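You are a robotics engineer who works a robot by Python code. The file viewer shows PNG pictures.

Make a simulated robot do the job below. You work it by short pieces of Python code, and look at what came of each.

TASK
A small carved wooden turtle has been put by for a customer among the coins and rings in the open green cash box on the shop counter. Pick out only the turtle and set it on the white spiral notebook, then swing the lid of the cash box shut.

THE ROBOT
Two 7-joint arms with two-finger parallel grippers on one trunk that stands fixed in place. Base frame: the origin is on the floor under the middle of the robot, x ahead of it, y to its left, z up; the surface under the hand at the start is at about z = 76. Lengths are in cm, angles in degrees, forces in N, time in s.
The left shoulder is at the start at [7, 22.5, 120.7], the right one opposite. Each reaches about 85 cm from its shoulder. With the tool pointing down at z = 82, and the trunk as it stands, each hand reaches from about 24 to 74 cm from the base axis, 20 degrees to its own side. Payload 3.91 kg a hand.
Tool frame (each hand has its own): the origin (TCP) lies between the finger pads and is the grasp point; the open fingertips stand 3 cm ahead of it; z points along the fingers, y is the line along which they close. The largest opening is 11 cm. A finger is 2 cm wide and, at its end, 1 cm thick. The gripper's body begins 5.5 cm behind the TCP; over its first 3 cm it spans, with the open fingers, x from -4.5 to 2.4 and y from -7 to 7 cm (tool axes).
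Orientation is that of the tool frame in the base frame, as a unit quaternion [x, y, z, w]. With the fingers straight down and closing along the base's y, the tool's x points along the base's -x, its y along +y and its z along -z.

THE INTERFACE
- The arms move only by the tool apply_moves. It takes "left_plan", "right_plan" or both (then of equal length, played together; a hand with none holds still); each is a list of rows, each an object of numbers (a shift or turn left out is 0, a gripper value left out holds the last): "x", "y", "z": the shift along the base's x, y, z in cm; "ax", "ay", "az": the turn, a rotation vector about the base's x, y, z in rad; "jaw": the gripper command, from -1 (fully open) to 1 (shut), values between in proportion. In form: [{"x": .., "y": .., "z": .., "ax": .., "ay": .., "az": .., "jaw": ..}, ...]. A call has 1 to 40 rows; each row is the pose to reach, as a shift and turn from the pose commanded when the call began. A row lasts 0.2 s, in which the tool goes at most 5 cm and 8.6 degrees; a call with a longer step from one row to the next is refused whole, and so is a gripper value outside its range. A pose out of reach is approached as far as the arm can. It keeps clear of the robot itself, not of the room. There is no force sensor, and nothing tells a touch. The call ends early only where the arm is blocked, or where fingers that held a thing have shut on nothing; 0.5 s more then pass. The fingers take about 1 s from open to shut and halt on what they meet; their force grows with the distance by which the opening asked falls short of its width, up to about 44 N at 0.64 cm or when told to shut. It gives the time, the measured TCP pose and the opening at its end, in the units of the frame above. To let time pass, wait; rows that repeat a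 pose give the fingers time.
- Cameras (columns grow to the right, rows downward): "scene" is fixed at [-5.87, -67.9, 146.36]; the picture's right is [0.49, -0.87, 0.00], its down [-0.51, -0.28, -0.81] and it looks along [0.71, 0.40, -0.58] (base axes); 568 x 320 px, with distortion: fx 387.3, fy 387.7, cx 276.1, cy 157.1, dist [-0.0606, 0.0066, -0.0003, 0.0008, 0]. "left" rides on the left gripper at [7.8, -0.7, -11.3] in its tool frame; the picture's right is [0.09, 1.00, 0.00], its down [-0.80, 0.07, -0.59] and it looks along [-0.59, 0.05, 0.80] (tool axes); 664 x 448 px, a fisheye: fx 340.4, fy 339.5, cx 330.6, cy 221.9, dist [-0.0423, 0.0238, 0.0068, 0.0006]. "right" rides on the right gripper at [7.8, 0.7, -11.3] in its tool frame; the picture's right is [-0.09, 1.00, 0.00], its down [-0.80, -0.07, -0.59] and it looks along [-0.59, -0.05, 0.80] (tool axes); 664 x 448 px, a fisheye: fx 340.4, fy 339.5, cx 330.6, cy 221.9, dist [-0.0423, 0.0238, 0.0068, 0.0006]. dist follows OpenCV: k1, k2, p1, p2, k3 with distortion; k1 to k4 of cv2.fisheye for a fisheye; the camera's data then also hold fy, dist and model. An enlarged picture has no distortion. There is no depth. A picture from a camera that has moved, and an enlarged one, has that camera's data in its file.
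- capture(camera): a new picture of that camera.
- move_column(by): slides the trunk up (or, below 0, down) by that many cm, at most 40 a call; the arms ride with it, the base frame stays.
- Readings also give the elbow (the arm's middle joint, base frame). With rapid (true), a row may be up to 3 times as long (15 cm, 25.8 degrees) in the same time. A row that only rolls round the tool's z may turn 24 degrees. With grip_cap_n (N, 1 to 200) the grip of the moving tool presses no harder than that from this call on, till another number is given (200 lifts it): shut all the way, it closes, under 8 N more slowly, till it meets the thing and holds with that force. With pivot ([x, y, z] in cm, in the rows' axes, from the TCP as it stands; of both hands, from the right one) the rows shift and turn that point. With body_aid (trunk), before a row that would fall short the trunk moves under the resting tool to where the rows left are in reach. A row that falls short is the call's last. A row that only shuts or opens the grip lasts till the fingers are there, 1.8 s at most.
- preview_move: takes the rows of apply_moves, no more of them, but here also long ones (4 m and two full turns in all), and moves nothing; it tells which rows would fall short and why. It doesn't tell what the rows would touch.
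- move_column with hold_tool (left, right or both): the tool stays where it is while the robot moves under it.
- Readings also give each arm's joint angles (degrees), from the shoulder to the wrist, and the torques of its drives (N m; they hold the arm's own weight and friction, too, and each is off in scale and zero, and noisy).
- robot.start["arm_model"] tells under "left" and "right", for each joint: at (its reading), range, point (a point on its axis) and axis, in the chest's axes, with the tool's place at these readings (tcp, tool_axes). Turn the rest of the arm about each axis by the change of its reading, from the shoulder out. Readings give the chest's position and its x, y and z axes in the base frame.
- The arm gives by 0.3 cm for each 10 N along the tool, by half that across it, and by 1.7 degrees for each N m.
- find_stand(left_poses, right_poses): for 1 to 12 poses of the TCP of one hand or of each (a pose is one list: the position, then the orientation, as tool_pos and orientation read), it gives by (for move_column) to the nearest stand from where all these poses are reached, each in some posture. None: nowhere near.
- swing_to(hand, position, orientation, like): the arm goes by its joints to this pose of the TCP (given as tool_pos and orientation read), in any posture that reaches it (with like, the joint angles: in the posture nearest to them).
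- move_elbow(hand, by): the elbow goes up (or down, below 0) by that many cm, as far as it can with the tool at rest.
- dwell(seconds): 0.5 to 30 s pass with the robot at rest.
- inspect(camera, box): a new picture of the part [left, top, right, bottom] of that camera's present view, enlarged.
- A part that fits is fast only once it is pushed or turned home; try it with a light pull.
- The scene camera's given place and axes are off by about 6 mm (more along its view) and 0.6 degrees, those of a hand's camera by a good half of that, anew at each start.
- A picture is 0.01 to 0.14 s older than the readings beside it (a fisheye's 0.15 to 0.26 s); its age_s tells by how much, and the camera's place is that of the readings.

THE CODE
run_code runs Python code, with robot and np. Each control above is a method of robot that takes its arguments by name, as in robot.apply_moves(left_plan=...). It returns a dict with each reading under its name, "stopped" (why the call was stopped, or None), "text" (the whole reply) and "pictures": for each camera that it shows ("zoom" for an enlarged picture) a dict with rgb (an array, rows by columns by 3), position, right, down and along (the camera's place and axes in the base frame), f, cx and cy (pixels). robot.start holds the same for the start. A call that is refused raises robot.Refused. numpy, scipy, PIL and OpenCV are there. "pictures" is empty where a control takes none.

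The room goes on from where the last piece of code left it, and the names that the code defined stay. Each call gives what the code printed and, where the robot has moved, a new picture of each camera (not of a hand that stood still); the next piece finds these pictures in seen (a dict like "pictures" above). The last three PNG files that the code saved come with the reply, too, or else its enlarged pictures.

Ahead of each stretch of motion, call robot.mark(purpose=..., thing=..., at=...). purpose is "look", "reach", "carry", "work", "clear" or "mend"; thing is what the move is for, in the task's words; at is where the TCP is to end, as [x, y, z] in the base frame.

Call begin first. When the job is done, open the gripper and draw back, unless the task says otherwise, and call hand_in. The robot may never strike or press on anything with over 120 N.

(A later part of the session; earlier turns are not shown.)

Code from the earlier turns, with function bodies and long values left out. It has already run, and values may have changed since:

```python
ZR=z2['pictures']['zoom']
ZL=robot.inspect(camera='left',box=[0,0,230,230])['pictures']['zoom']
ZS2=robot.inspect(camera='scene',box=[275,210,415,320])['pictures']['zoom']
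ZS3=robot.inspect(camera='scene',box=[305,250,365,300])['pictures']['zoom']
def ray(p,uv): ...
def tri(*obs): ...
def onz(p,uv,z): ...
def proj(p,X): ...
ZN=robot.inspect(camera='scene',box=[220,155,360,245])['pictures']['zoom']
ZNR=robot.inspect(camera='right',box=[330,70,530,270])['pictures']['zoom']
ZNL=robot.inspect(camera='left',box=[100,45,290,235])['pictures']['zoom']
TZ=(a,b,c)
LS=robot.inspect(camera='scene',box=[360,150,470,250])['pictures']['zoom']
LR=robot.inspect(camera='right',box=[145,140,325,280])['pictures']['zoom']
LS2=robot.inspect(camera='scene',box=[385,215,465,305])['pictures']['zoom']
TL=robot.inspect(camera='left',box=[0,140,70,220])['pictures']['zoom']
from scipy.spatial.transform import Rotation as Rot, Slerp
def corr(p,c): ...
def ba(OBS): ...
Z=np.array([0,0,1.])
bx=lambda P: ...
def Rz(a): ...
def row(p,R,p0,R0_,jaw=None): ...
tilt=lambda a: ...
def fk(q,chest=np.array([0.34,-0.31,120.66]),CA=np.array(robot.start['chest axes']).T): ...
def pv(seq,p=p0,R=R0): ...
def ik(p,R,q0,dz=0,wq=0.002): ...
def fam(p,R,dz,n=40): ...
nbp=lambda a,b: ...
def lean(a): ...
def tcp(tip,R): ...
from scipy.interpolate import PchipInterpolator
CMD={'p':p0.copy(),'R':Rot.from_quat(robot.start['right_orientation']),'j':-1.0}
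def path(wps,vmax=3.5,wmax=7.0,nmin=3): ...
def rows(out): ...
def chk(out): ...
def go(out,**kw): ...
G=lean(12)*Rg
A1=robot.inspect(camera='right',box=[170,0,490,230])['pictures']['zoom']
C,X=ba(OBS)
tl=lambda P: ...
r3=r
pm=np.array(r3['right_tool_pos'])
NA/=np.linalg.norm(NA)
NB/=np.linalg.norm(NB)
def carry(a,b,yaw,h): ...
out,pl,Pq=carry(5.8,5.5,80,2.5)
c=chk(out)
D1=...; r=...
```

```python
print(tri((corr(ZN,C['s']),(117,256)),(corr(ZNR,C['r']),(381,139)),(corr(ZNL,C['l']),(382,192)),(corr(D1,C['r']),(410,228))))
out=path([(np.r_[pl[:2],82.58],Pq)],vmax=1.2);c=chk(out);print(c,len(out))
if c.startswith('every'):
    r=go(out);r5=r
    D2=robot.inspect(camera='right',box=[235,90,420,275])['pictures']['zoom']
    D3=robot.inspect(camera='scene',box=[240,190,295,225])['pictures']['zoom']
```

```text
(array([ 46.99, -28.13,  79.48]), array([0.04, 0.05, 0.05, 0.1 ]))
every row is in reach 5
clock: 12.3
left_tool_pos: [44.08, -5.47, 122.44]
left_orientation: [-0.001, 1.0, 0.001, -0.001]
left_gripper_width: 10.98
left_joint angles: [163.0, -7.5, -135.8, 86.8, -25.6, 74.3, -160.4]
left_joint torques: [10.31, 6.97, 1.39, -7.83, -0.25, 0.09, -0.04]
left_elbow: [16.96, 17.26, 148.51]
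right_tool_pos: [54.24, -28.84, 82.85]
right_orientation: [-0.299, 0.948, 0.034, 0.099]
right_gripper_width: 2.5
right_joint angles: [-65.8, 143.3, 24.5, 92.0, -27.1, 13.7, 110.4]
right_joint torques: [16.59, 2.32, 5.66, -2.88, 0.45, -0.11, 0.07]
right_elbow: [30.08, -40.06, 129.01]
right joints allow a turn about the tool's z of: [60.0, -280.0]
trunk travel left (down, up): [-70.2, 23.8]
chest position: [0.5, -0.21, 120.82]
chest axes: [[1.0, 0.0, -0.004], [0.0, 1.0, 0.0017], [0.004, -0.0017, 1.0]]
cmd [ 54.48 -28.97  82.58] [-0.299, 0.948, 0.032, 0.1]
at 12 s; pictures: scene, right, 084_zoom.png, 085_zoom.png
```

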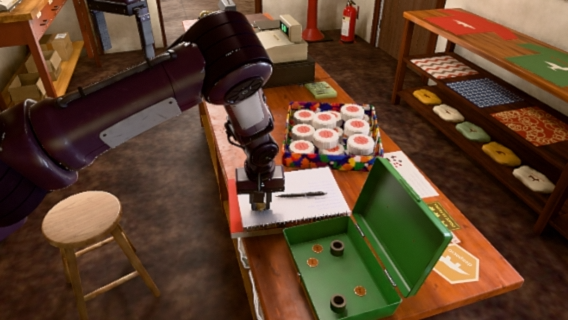

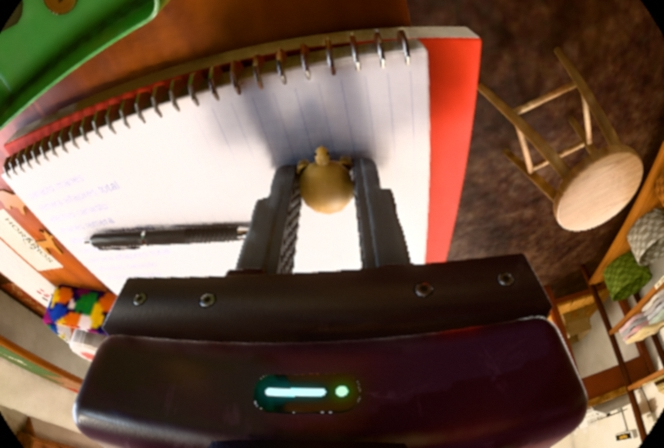

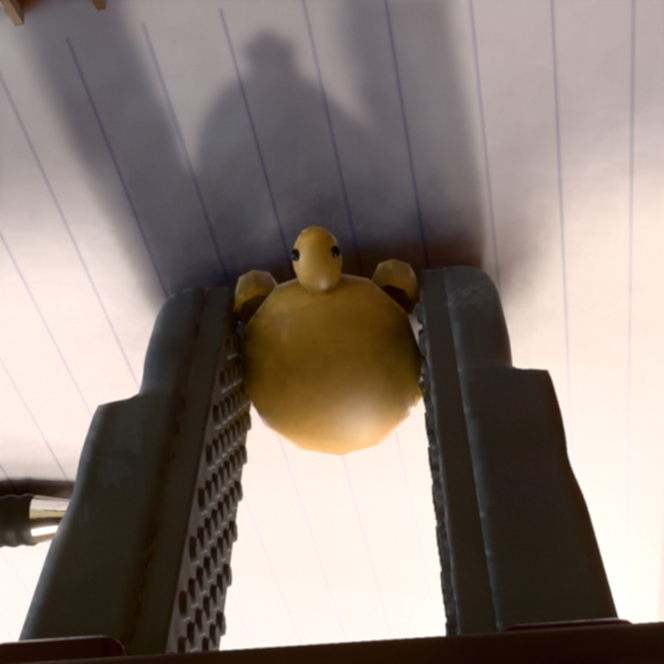

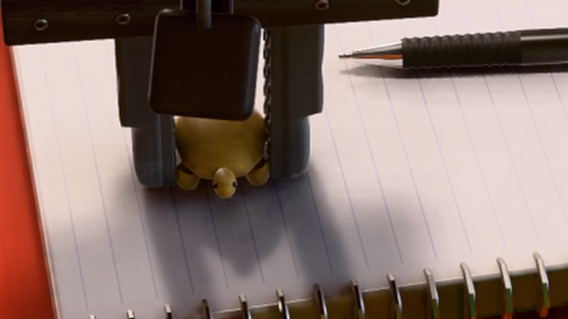

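```python
pe=CMD['p']+[-.15,-.25,-.25]
out=[(pe,Pq,1.0)];c=chk(out);print(c)
if c.startswith('every'):
    r=go(out)
    robot.mark(purpose='clear',thing='wooden turtle',at=[float(v) for v in pe+[0,0,5]])
    r=go([(pe,Pq,0.1)]);r6=r
    D2=robot.inspect(camera='right',box=[235,90,420,275])['pictures']['zoom']
    D3=robot.inspect(camera='scene',box=[240,190,295,225])['pictures']['zoom']
U=X['hinge2']-X['hinge1'];U[2]=0;U/=np.linalg.norm(U);W=np.array([-U[1],U[0],0]);H=(X['hinge1']+X['hinge2'])/2;print(U,H)
cs=lambda p:corr(p,C['s']);cr=lambda p:corr(p,C['r']);cl=lambda p:corr(p,C['l'])
# lines parallel to the hinge: intersect the view planes in (w,z)
def wz(*obs):
    A=[];b=[]
    for p,uv in obs:
        o,d=ray(p,uv);o=bx(o)[1:];d=np.array([d@W,d[2]]);nn=np.array([-d[1],d[0]])/np.linalg.norm(d);A.append(nn);b.append(nn@o)
    A=np.array(A);b=np.array(b);x=np.linalg.lstsq(A,b,rcond=None)[0];return x,A@x-b
def pol(x): return np.hypot(*x[-2:]).round(2),np.degrees(np.arctan2(x[-1],x[-2])).round(1)
def onu(p,uv,u):
    o,d=ray(p,uv);return bx(o+d*(u-(o-H)@U)/(d@U))
for k in ('tabL','tabR','rivet1','rivet2'):print(k,bx(X[k]),pol(bx(X[k])))
for nm,o in {'lid rim R':[(cs(LS2),(356,72)),(cr(LR),(45,192)),(cl(ZL),(43,491))],'lid rim L':[(cs(LS),(160,20)),(cr(LR),(626,533)),(cl(TL),(490,513))],'box BR':[(cs(ZS2),(445,262)),(cr(ZR),(236,307)),(cl(ZL),(225,447))],'box FL':[(cs(ZS2),(107,55)),(cr(ZR),(603,345)),(cl(ZNL),(213,232)),(cr(D1),(99,157))],'lock':[(cs(ZS3),(52,172)),(cl(TZ[2]),(463,38)),(cr(A1),(287,178))]}.items():
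    x,e=tri(*o);print(nm,bx(x),pol(bx(x)),e)
for uv in [(349,95),(366,100),(378,88),(226,275),(240,279),(250,277)]:
    x=onu(cs(LS2),uv,-12.5);print('lid side',uv,x,pol(x))
```

```text
every row is in reach
clock: 12.9
left_tool_pos: [44.03, -5.42, 122.46]
left_orientation: [-0.001, 1.0, 0.001, -0.001]
left_gripper_width: 10.98
left_joint angles: [163.0, -7.5, -135.8, 86.8, -25.5, 74.3, -160.4]
left_joint torques: [10.01, 6.21, 1.33, -7.86, -0.14, 0.13, -0.04]
left_elbow: [16.96, 17.26, 148.51]
right_tool_pos: [54.17, -29.06, 82.8]
right_orientation: [-0.298, 0.949, 0.034, 0.101]
right_gripper_width: 2.51
right_joint angles: [-65.9, 143.0, 24.2, 91.9, -26.8, 13.7, 110.1]
right_joint torques: [14.35, 2.09, 4.41, -3.13, -0.03, -0.21, 0.08]
right_elbow: [29.83, -39.93, 129.2]
right joints allow a turn about the tool's z of: [60.0, -280.0]
trunk travel left (down, up): [-70.2, 23.8]
chest position: [0.43, -0.16, 120.76]
chest axes: [[1.0, 0.0002, -0.0034], [-0.0002, 1.0, 0.0012], [0.0034, -0.0012, 1.0]]
cmd [ 54.33 -29.22  82.33] [-0.299, 0.948, 0.032, 0.1]
clock: 13.8
left_tool_pos: [44.07, -5.46, 122.44]
left_orientation: [-0.001, 1.0, 0.001, -0.001]
left_gripper_width: 10.98
left_joint angles: [163.0, -7.5, -135.8, 86.8, -25.5, 74.3, -160.4]
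left_joint torques: [10.66, 7.47, 1.03, -7.24, -0.28, 0.01, -0.1]
left_elbow: [16.96, 17.26, 148.51]
right_tool_pos: [54.22, -29.25, 82.6]
right_orientation: [-0.299, 0.948, 0.031, 0.101]
right_gripper_width: 4.91
right_joint angles: [-65.8, 143.0, 24.2, 92.0, -26.9, 13.3, 110.1]
right_joint torques: [13.74, 3.15, 5.09, -1.63, 0.34, 0.1, 0.06]
right_elbow: [29.83, -39.93, 129.2]
right joints allow a turn about the tool's z of: [60.0, -280.0]
trunk travel left (down, up): [-70.2, 23.8]
chest position: [0.54, -0.21, 120.89]
chest axes: [[1.0, -0.0002, -0.0037], [0.0002, 1.0, 0.0016], [0.0037, -0.0016, 1.0]]
cmd [ 54.33 -29.22  82.33] [-0.299, 0.948, 0.032, 0.1]
[0.71 0.71 0.  ] [ 52.61 -58.17  81.51]
tabL [ 3.41 -5.26 16.52] (np.float64(17.33), np.float64(107.7))
tabR [-3.45 -5.1  16.65] (np.float64(17.41), np.float64(107.0))
rivet1 [-5.19 -4.96  7.5 ] (np.float64(8.99), np.float64(123.5))
rivet2 [ 5.2  -4.94  7.53] (np.float64(9.01), np.float64(123.3))
lid rim R [-12.29  -4.62  15.98] (np.float64(16.63), np.float64(106.1)) [0.34 0.24 0.14]
lid rim L [12.25 -4.59 16.06] (np.float64(16.71), np.float64(106.0)) [0.09 0.12 0.07]
box BR [-12.25   0.42  -0.15] (np.float64(0.45), np.float64(-19.8)) [0.01 0.06 0.05]
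box FL [12.36 16.49 -0.3 ] (np.float64(16.49), np.float64(-1.0)) [0.08 0.2  0.14 0.1 ]
lock [ 0.04 17.16 -2.1 ] (np.float64(17.28), np.float64(-7.0)) [0.05 0.03 0.06]
lid side (349, 95) [-12.5   -4.59  14.96] (np.float64(15.65), np.float64(107.1))
lid side (366, 100) [-12.5   -5.77  14.23] (np.float64(15.35), np.float64(112.1))
lid side (378, 88) [-12.5   -6.25  14.94] (np.float64(16.19), np.float64(112.7))
lid side (226, 275) [-12.5   -0.5    2.06] (np.float64(2.12), np.float64(103.7))
lid side (240, 279) [-12.5   -1.52   1.28] (np.float64(1.99), np.float64(140.0))
lid side (250, 277) [-12.5   -2.16   1.2 ] (np.float64(2.47), np.float64(150.9))
at 14 s; pictures: scene, right, 090_zoom.png, 091_zoom.png
```

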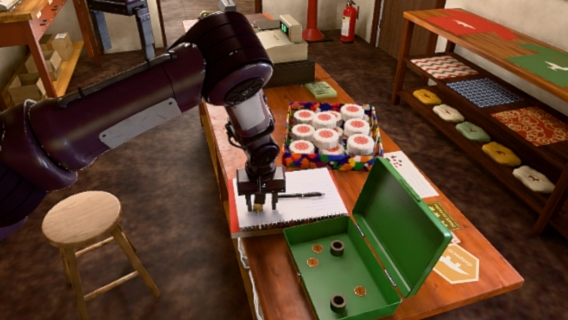

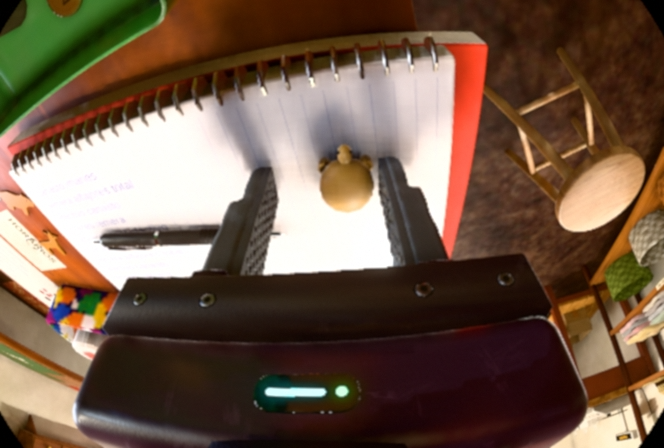

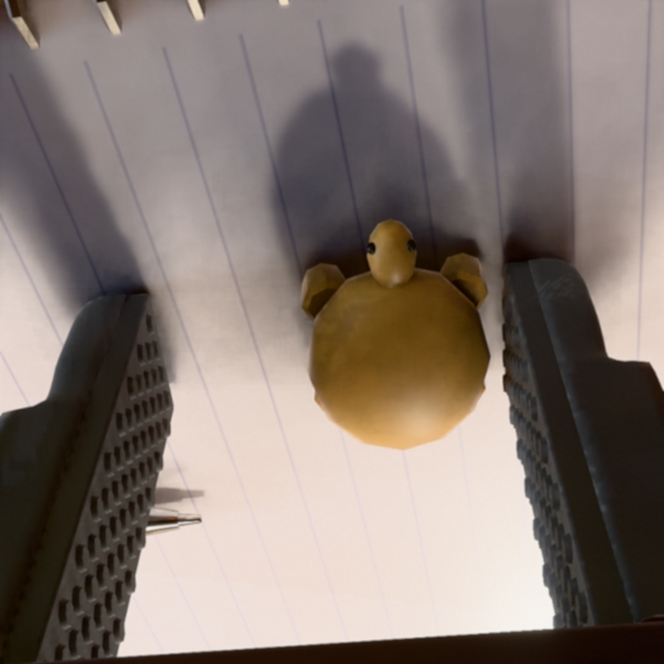

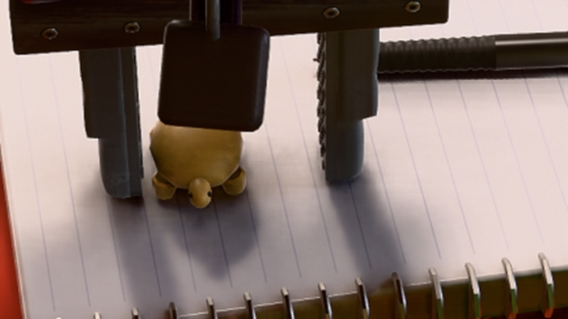

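```python
def Rphi(phi):
    ph=np.radians(phi);z=-(np.cos(ph)*W+np.sin(ph)*Z);x=-U;return Rot.from_matrix(np.c_[x,np.cross(z,x),z])
def lidpose(th,phi,s,c,u=0.7):
    t=np.radians(th);ph=np.radians(phi)
    A=17.4*np.array([np.cos(t),np.sin(t)])+0.05*np.array([-np.sin(t),np.cos(t)])
    d=-np.array([np.cos(ph),np.sin(ph)]);e=np.array([-np.sin(ph),np.cos(ph)])
    q=A+(s-3)*d+c*e
    return H+u*U+q[0]*W+q[1]*Z,Rphi(phi)
KEY=np.array([[1.5,36,.45,2.45],[3.5,37,.7,2.45],[8,39,1.5,2.45],[16,43,2.0,2.45],[30,50,2.3,2.45],[60,66,2.8,2.45],[85,76,3.7,1.5],[106,80,4.5,.5]])
kf=PchipInterpolator(KEY[:,0],KEY[:,1:])
lp=lambda th:lidpose(th,*kf(th))
s0=CMD['p'];pin,Rin=lp(106);pab,_=lidpose(106,77,-2.0,.5);print(pin,pab)
mid=H+8*U+5*W;mid[2]=102.5
ent=path([(s0+[0,0,3.5]+.6*W,Pq),(s0+[-.5,-2,9],Pq),(mid,Rphi(75)),(pab,Rphi(77)),(pin,Rin)])
for p,R,j in ent: print(bx(p+R.apply([0,-2.45,3])),bx(p+R.apply([0,2.45,3])))
sw=[(*lp(th),0.1) for th in (100,90,80,70,60,50,40,30,20,12,6,1.5)]+[(*lidpose(1.5,36,-3,3),0.1)]
print(len(ent),chk(ent+sw))
```

```text
[ 57.07 -61.63  96.83] [ 56.08 -60.64 103.2 ]
[21.97 17.01 -0.97] [22.83 21.84 -0.97]
[21.91 17.29  1.24] [22.77 22.12  1.25]
[21.2  16.67  4.55] [22.06 21.5   4.55]
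[19.89 15.38  7.36] [20.73 20.21  7.32]
[18.35 13.72  9.88] [19.07 18.56  9.62]
[16.51 11.68 12.34] [17.1  16.52 11.87]
[14.47  9.37 14.59] [14.92 14.2  13.91]
[12.3   6.88 16.5 ] [12.61 11.69 15.61]
[10.11  4.34 17.93] [10.26  9.11 16.84]
[ 7.98  1.83 18.73] [ 7.98  6.57 17.47]
[ 5.51 -1.02 19.01] [ 5.51  3.72 17.79]
[ 2.88 -4.2  19.22] [ 2.88  0.56 18.05]
[ 1.03 -6.66 19.32] [ 1.03 -1.89 18.2 ]
[ 0.58 -7.72 18.53] [ 0.58 -2.93 17.5 ]
[ 0.55 -8.24 15.75] [ 0.55 -3.43 14.81]
[ 0.64 -8.47 13.6 ] [ 0.64 -3.65 12.73]
[ 0.7  -8.53 12.79] [ 0.7  -3.71 11.94]
17 every row is in reach
at 14 s; pictures: scene
```

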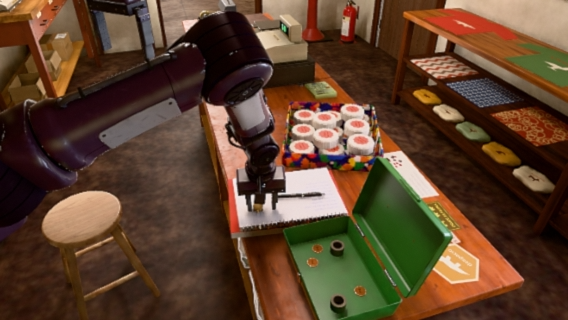

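```python
r=go([(s0+[0,0,1.5]+.5*W,Pq,.1),(s0+[0,0,5]+.6*W,Pq,.1)])
if r['stopped'] is None:
    ent=path([(s0+[-.5,-2,9.5],Pq),(mid,Rphi(75)),(pab,Rphi(77)),(pin,Rin)]);c=chk(ent);print(c)
    if c.startswith('every'):
        robot.mark(purpose='reach',thing='lid of the cash box',at=[float(v) for v in pin])
        r=go(ent);r7=r
        E1=robot.inspect(camera='right',box=[180,40,480,280])['pictures']['zoom']
        E2=robot.inspect(camera='scene',box=[340,130,480,260])['pictures']['zoom']
```

```text
clock: 14.7
left_tool_pos: [44.11, -5.5, 122.49]
left_orientation: [-0.001, 1.0, 0.001, -0.002]
left_gripper_width: 10.98
left_joint angles: [163.0, -7.5, -135.9, 86.6, -25.5, 74.5, -160.5]
left_joint torques: [10.34, 7.84, 1.11, -7.18, -0.18, -0.01, -0.01]
left_elbow: [16.88, 17.51, 148.64]
right_tool_pos: [53.69, -28.78, 87.43]
right_orientation: [-0.299, 0.948, 0.03, 0.101]
right_gripper_width: 4.91
right_joint angles: [-58.8, 139.3, 26.8, 97.1, -34.4, 14.3, 108.9]
right_joint torques: [15.47, 3.89, 6.68, -2.57, 0.42, -0.18, 0.2]
right_elbow: [27.81, -41.36, 131.0]
right joints allow a turn about the tool's z of: [70.0, -280.0]
trunk travel left (down, up): [-70.2, 23.8]
chest position: [0.54, -0.17, 120.72]
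chest axes: [[1.0, 0.0, -0.0042], [0.0, 1.0, 0.0019], [0.0042, -0.0019, 1.0]]
cmd [ 53.9  -28.79  87.33] [-0.299, 0.948, 0.032, 0.1]
every row is in reach
clock: 18.4
left_tool_pos: [44.03, -5.44, 122.44]
left_orientation: [-0.001, 1.0, 0.001, -0.001]
left_gripper_width: 10.98
left_joint angles: [163.1, -7.3, -135.8, 87.0, -25.5, 74.3, -160.5]
left_joint torques: [9.69, 6.54, 1.45, -7.9, -0.15, 0.12, -0.07]
left_elbow: [17.14, 17.25, 148.8]
right_tool_pos: [56.92, -61.89, 97.0]
right_orientation: [-0.38, 0.921, -0.081, 0.033]
right_gripper_width: 4.91
right_joint angles: [-60.7, 136.5, 11.3, 49.8, -44.8, 42.7, 60.4]
right_joint torques: [15.97, 7.34, 3.29, -6.28, 0.23, -0.17, 0.08]
right_elbow: [27.07, -42.71, 129.71]
right joints allow a turn about the tool's z of: [120.0, -260.0]
trunk travel left (down, up): [-70.2, 23.8]
chest position: [0.44, -0.29, 120.56]
chest axes: [[1.0, 0.0, -0.0039], [0.0, 1.0, 0.0024], [0.0039, -0.0024, 1.0]]
cmd [ 57.07 -61.63  96.83] [-0.382, 0.92, -0.08, 0.033]
at 18 s; pictures: scene, right, 098_zoom.png, 099_zoom.png
```

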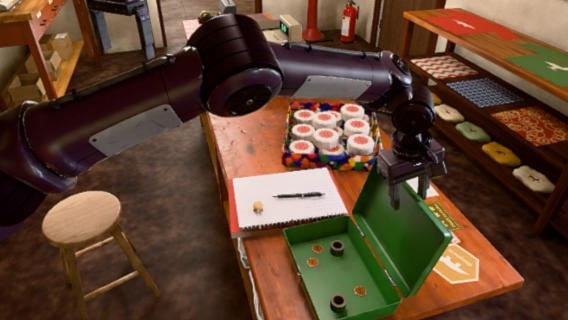

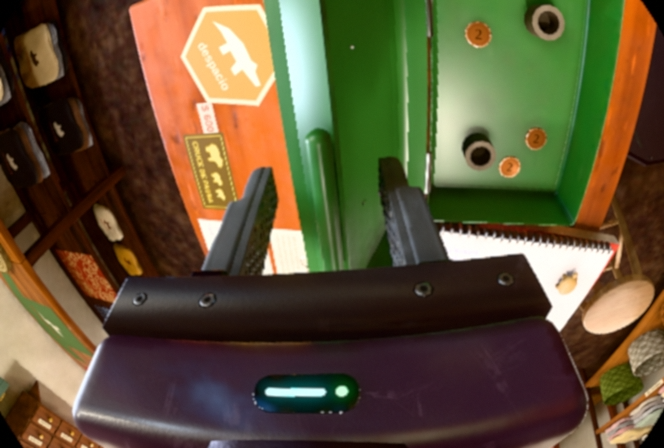

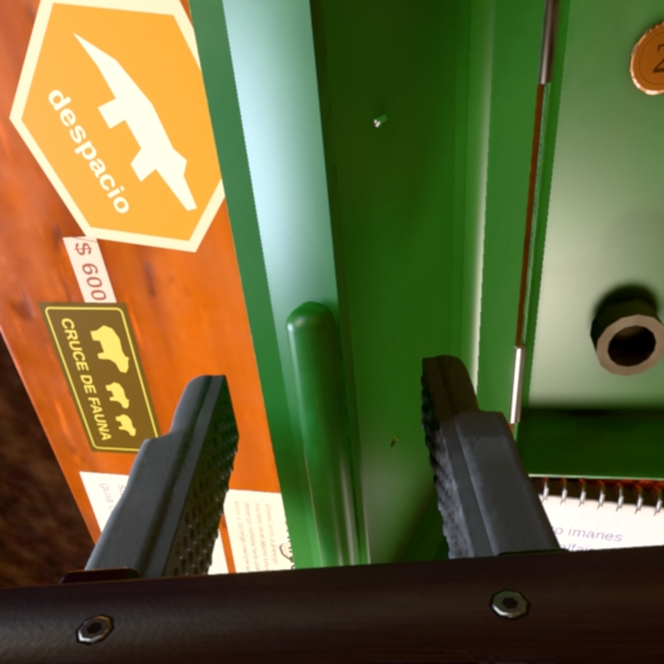

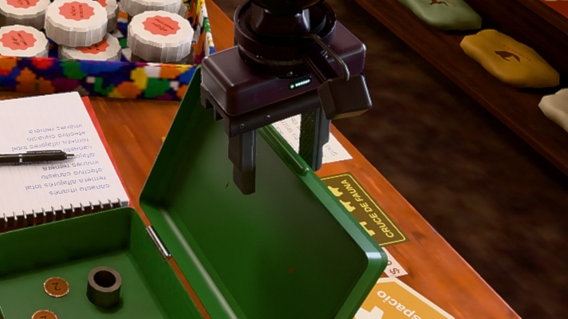

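```python
ths=[104,100,95,90,85,80,75,69,63,57,51,47,45]
out=[(*lp(t),0.1) for t in ths];c=chk(out+[(*lp(t),0.1) for t in (35,25,15,8,1.5)]);print(c)
if c.startswith('every'):
    robot.mark(purpose='work',thing='lid of the cash box',at=[float(v) for v in lp(1.5)[0]])
    r=go(out);r8=r
    E1=robot.inspect(camera='right',box=[180,40,480,280])['pictures']['zoom']
    E2=robot.inspect(camera='scene',box=[270,170,440,320])['pictures']['zoom']
```

```text
every row is in reach
clock: 21.3
left_tool_pos: [44.04, -5.47, 122.42]
left_orientation: [-0.001, 1.0, 0.001, -0.001]
left_gripper_width: 10.98
left_joint angles: [162.9, -7.5, -136.0, 86.7, -25.5, 74.4, -160.5]
left_joint torques: [9.97, 6.83, 1.17, -7.61, -0.19, 0.03, -0.1]
left_elbow: [17.16, 17.45, 148.9]
right_tool_pos: [45.55, -50.22, 95.66]
right_orientation: [-0.368, 0.888, -0.254, 0.105]
right_gripper_width: 4.91
right_joint angles: [-15.9, 118.7, -6.8, 114.5, -49.3, -15.7, 76.5]
right_joint torques: [9.73, 11.93, 8.09, -2.78, 0.56, -0.84, 0.18]
right_elbow: [12.94, -48.77, 133.73]
right joints allow a turn about the tool's z of: [100.0, -260.0]
trunk travel left (down, up): [-70.2, 23.8]
chest position: [0.23, -0.18, 120.65]
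chest axes: [[1.0, -0.0001, -0.0031], [0.0001, 1.0, 0.0023], [0.0031, -0.0023, 1.0]]
cmd [ 45.71 -50.31  95.53] [-0.369, 0.888, -0.253, 0.105]
at 21 s; pictures: scene, right, 103_zoom.png, 104_zoom.png
```

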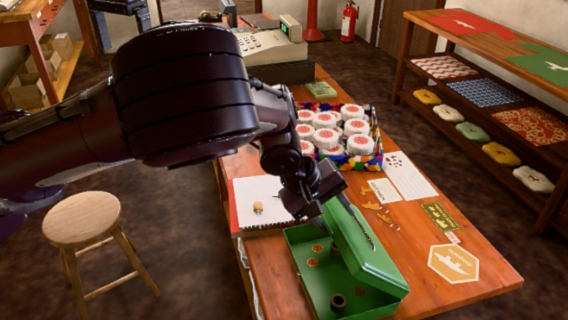

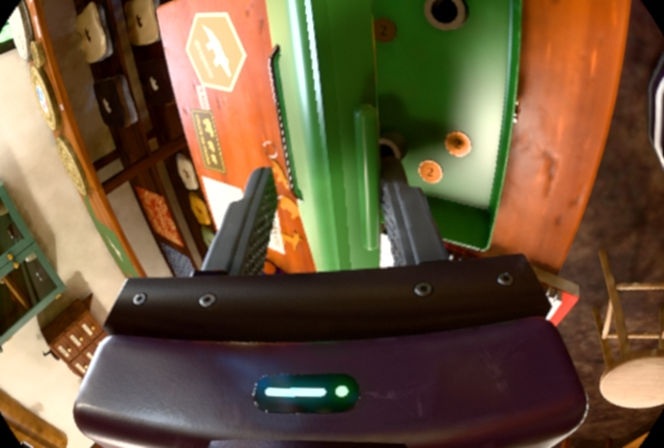

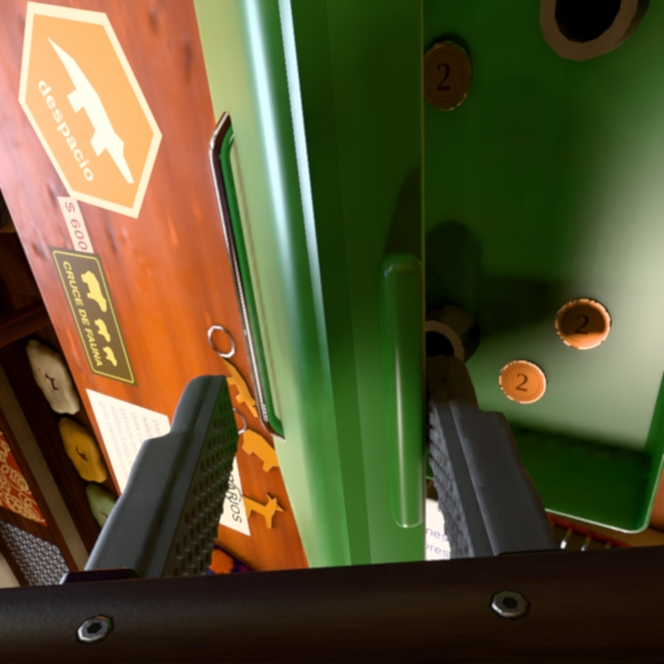

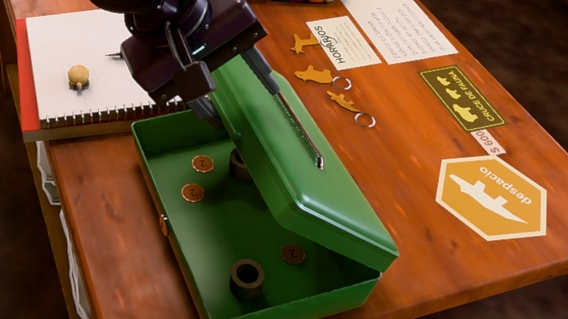

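```python
pm=np.array(r8['right_tool_pos']);Rm=Rot.from_quat(r8['right_orientation'])
for uv,u in (((402,262),-3.4),((408,524),3.4)):
    x=onu(cr(E1),uv,u);print(x,pol(x),tl(H+x[0]*U+x[1]*W+x[2]*Z))
ths=[43,39,34,29,24,19,15,11,8,6.5]
out=[(*lp(t),0.1) for t in ths];c=chk(out);print(c)
if c.startswith('every'):
    r=go(out);r9=r
    E1=robot.inspect(camera='right',box=[300,60,480,260])['pictures']['zoom']
    E2=robot.inspect(camera='scene',box=[250,200,420,320])['pictures']['zoom']
    E3=robot.inspect(camera='left',box=[40,0,170,130])['pictures']['zoom']
    pm=np.array(r9['right_tool_pos']);Rm=Rot.from_quat(r9['right_orientation']);print('lower tip',bx(pm+Rm.apply([0,2.45,3])))
```

```text
[-3.4  11.7  12.18] (np.float64(16.89), np.float64(46.2)) [4.05 1.96 1.11]
[ 3.4  11.78 12.39] (np.float64(17.09), np.float64(46.4)) [-2.75  1.92  0.88]
every row is in reach
clock: 23.7
left_tool_pos: [44.03, -5.47, 122.42]
left_orientation: [-0.001, 1.0, 0.001, -0.001]
left_gripper_width: 10.98
left_joint angles: [163.0, -7.4, -136.0, 86.7, -25.5, 74.4, -160.5]
left_joint torques: [10.17, 7.37, 0.78, -7.3, -0.13, 0.1, 0.01]
left_elbow: [16.94, 16.98, 148.41]
right_tool_pos: [40.8, -45.55, 86.59]
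right_orientation: [-0.346, 0.831, -0.401, 0.167]
right_gripper_width: 4.92
right_joint angles: [-45.3, 111.5, 0.2, 124.8, -31.5, -62.3, 76.8]
right_joint torques: [9.32, 7.8, 6.85, 0.38, 0.31, -1.2, 0.07]
right_elbow: [16.11, -50.39, 126.93]
right joints allow a turn about the tool's z of: [120.0, -290.0]
trunk travel left (down, up): [-70.2, 23.8]
chest position: [0.24, -0.18, 120.61]
chest axes: [[1.0, 0.0, -0.0031], [0.0, 1.0, 0.0023], [0.0031, -0.0023, 1.0]]
cmd [ 40.98 -45.6   86.52] [-0.345, 0.831, -0.402, 0.167]
lower tip [ 0.61 16.45  1.3 ]
at 24 s; pictures: scene, right, 108_zoom.png, 109_zoom.png, 110_zoom.png
```

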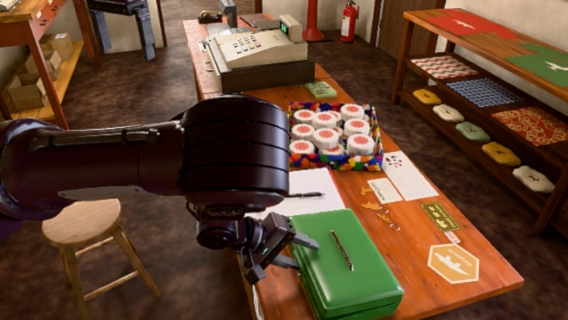

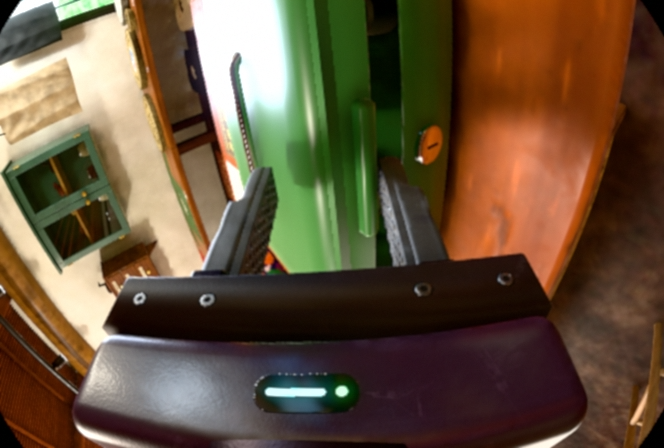

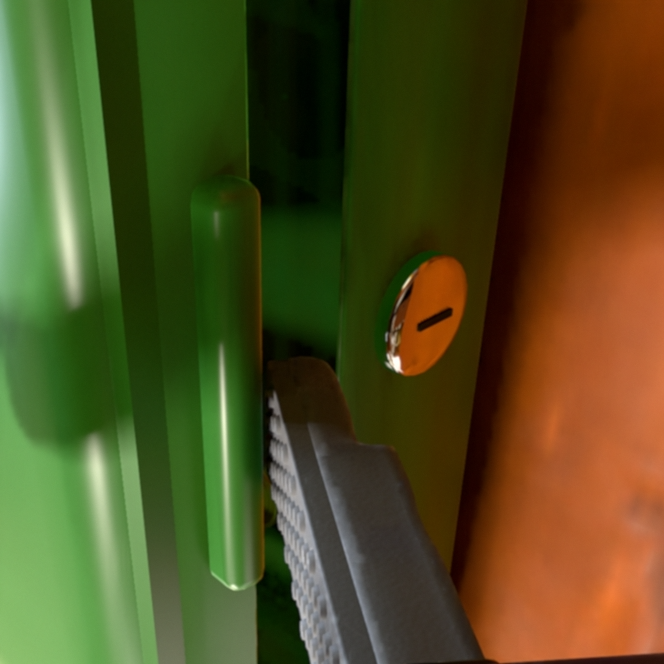

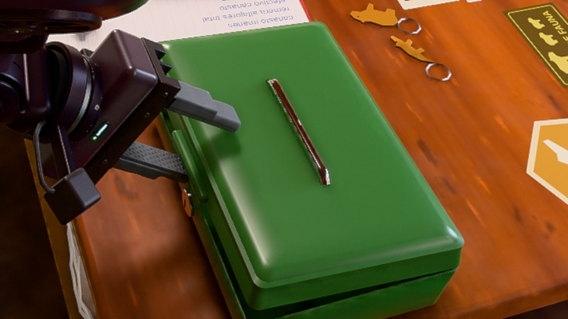

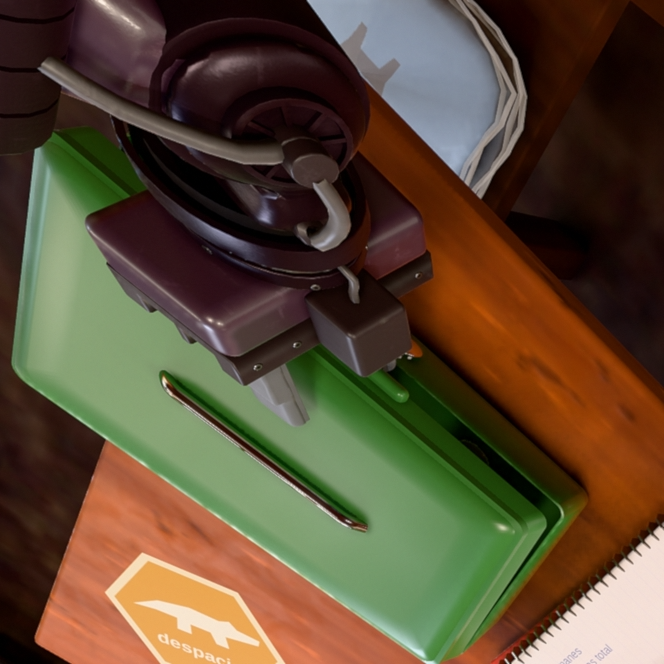

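```python
b0=np.array([16.45,1.3]);s0=CMD['p'].copy();Rc=CMD['R']
out=[(s0+(w-b0[0])*W+(z-b0[1])*Z,Rc,0.1) for w,z in ((16.8,.9),(17.0,.5),(17.2,.15),(17.6,-.05),(18.4,0.0))]
c=chk(out);print(c)
if c.startswith('every'):
    r=go(out);r10=r
    E1=robot.inspect(camera='right',box=[280,40,480,260])['pictures']['zoom']
    E2=robot.inspect(camera='scene',box=[250,200,420,320])['pictures']['zoom']
    E3=robot.inspect(camera='left',box=[40,0,170,150])['pictures']['zoom']
```

```text
every row is in reach
clock: 25.2
left_tool_pos: [44.05, -5.48, 122.41]
left_orientation: [-0.001, 1.0, 0.001, -0.001]
left_gripper_width: 10.98
left_joint angles: [162.9, -7.5, -136.0, 86.6, -25.5, 74.4, -160.5]
left_joint torques: [10.23, 6.47, 1.28, -8.17, -0.15, 0.13, -0.06]
left_elbow: [16.97, 17.05, 148.5]
right_tool_pos: [39.47, -44.2, 85.4]
right_orientation: [-0.346, 0.832, -0.401, 0.166]
right_gripper_width: 4.9
right_joint angles: [-51.6, 110.8, 3.9, 125.9, -30.3, -66.1, 76.9]
right_joint torques: [8.79, 7.07, 5.39, 1.6, 0.28, -0.76, 0.17]
right_elbow: [16.71, -50.35, 126.15]
right joints allow a turn about the tool's z of: [130.0, -290.0]
trunk travel left (down, up): [-70.2, 23.8]
chest position: [0.23, -0.17, 120.64]
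chest axes: [[1.0, 0.0, -0.0031], [0.0, 1.0, 0.0023], [0.0031, -0.0023, 1.0]]
cmd [ 39.6  -44.22  85.22] [-0.345, 0.831, -0.402, 0.167]
at 25 s; pictures: scene, right, 114_zoom.png, 115_zoom.png, 116_zoom.png
```

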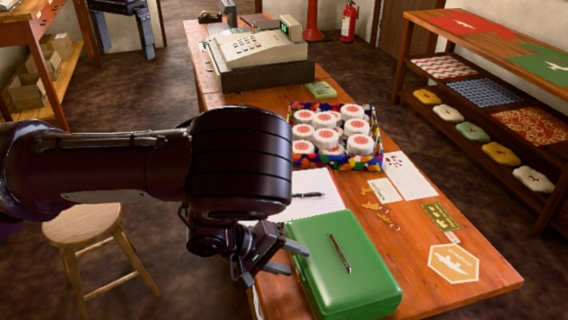

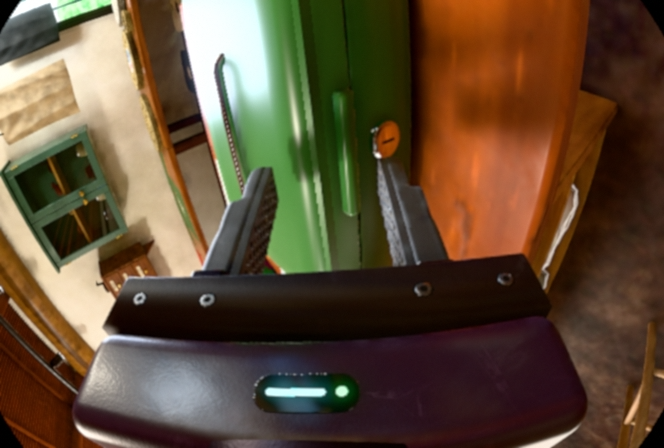

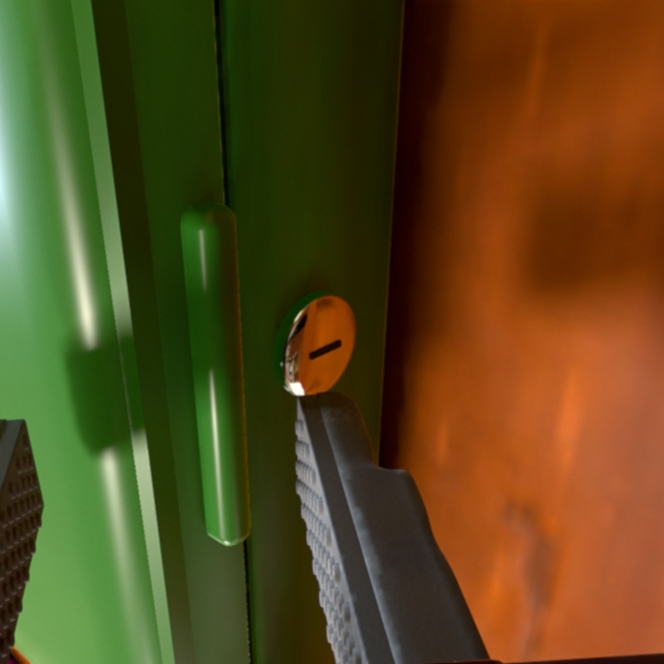

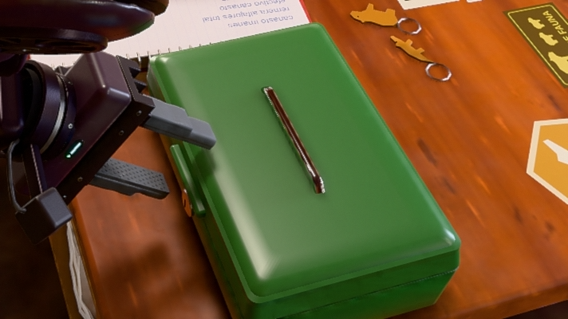

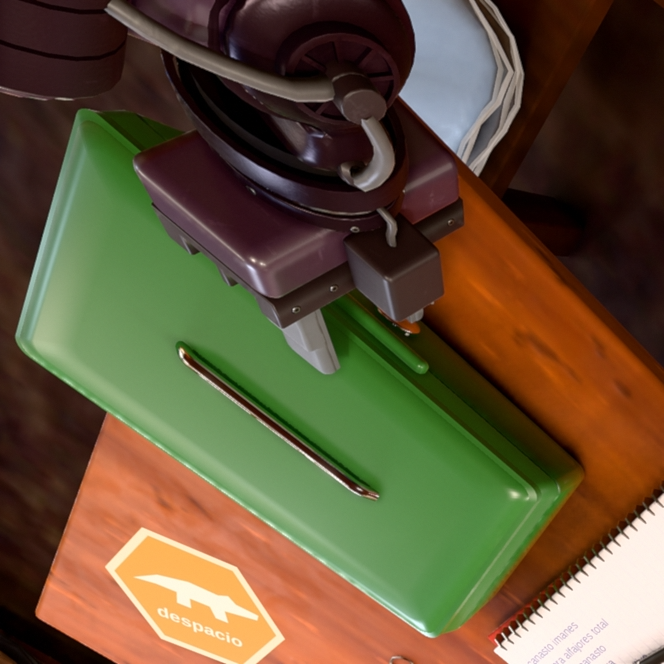

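```python
s0=CMD['p'].copy();pe=s0+1.5*W+18*Z
out=path([(s0+1.5*W+4*Z,Rphi(41),-.1),(pe,Rphi(62),-1.0)]);c=chk(out);print(c,len(out))
if c.startswith('every'):
    robot.mark(purpose='clear',thing='lid of the cash box',at=[float(v) for v in pe])
    r=go(out)
    F1=robot.inspect(camera='left',box=[100,45,290,235])['pictures']['zoom']
    F2=robot.inspect(camera='scene',box=[220,165,420,320])['pictures']['zoom']
    F3=robot.inspect(camera='scene',box=[305,275,410,320])['pictures']['zoom']
```

```text
every row is in reach 8
clock: 27.7
left_tool_pos: [44.04, -5.45, 122.42]
left_orientation: [-0.001, 1.0, 0.001, -0.001]
left_gripper_width: 10.98
left_joint angles: [162.9, -7.5, -136.0, 86.5, -25.5, 74.5, -160.6]
left_joint torques: [10.33, 6.73, 1.56, -7.69, -0.16, 0.1, 0.0]
left_elbow: [17.11, 16.89, 148.59]
right_tool_pos: [38.53, -43.03, 103.38]
right_orientation: [-0.373, 0.895, -0.225, 0.092]
right_gripper_width: 10.81
right_joint angles: [9.5, 120.7, -9.1, 133.8, -68.2, -5.8, 87.7]
right_joint torques: [6.4, 9.85, 6.94, -2.86, 0.07, -0.63, 0.09]
right_elbow: [6.47, -48.4, 135.7]
right joints allow a turn about the tool's z of: [80.0, -260.0]
trunk travel left (down, up): [-70.2, 23.8]
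chest position: [0.2, -0.15, 120.61]
chest axes: [[1.0, 0.0, -0.0028], [0.0, 1.0, 0.0021], [0.0028, -0.0021, 1.0]]
cmd [ 38.53 -43.16 103.22] [-0.372, 0.896, -0.223, 0.093]
at 28 s; pictures: scene, right, 120_zoom.png, 121_zoom.png, 122_zoom.png
```

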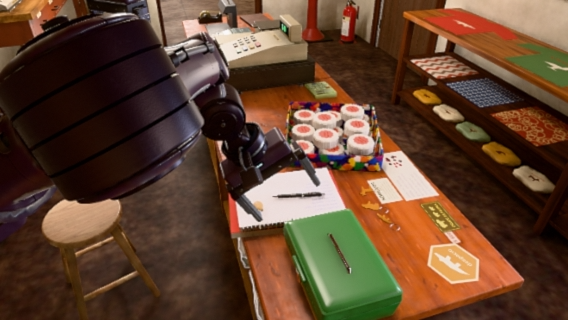

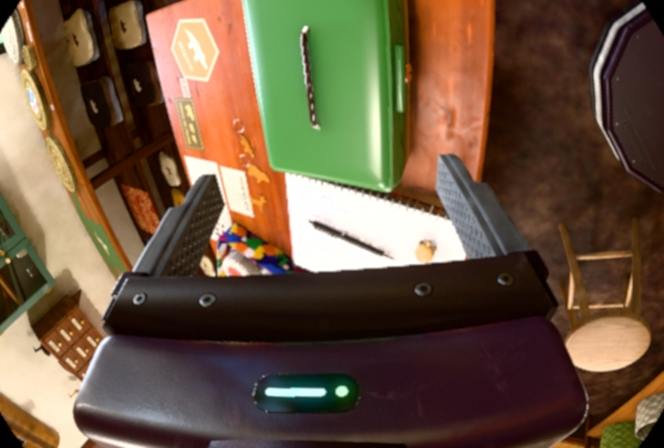

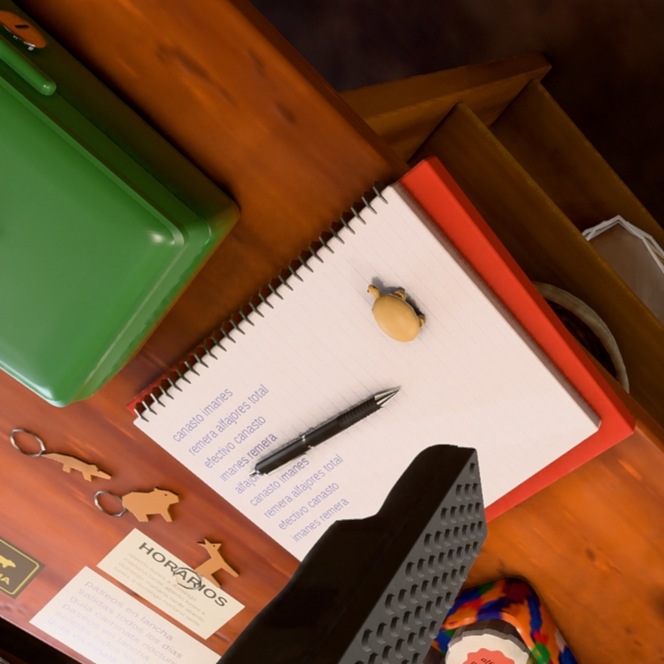

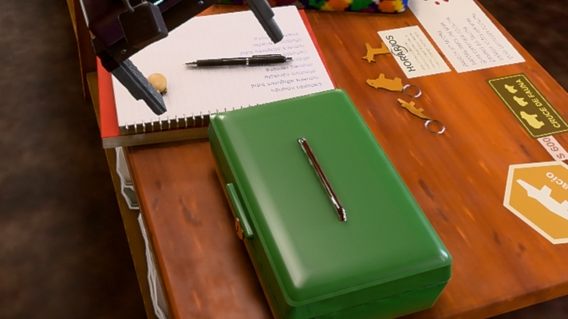

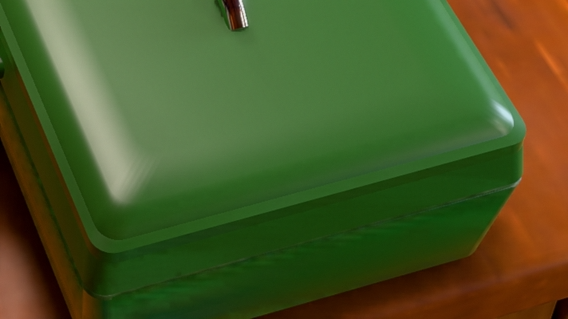

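```python
for a,b in (((382,192),(388,185)),((591,432),(599,427)),((131,430),(134,423)),((394,392),(400,386))):
    d=onz(cl(F1),b,79.5)-onz(cl(ZNL),a,79.5);print(d,np.linalg.norm(d))
print('red book',onz(cl(F1),(435,155),78)-onz(cl(ZNL),(435,155),78))
t=onz(cl(F1),(396,318),80.5);c0=onz(cl(F1),(388,185),79.5);print('turtle',t,(t-c0)@NA,(t-c0)@NB)
```

```text
[-0.47  0.47  0.  ] 0.6686566497243928
[-0.49  0.62  0.  ] 0.7941695170781098
[-0.65  0.48  0.  ] 0.8069744740843878
[-0.54  0.54  0.  ] 0.7612281518706838
red book [-0.06  0.05  0.  ]
turtle [ 54.15 -28.12  80.5 ] 5.5223670022859395 5.221474341096534
at 28 s; pictures: none, as the robot has not moved
```

Request:
hand_in()

```text
Handed in.
```

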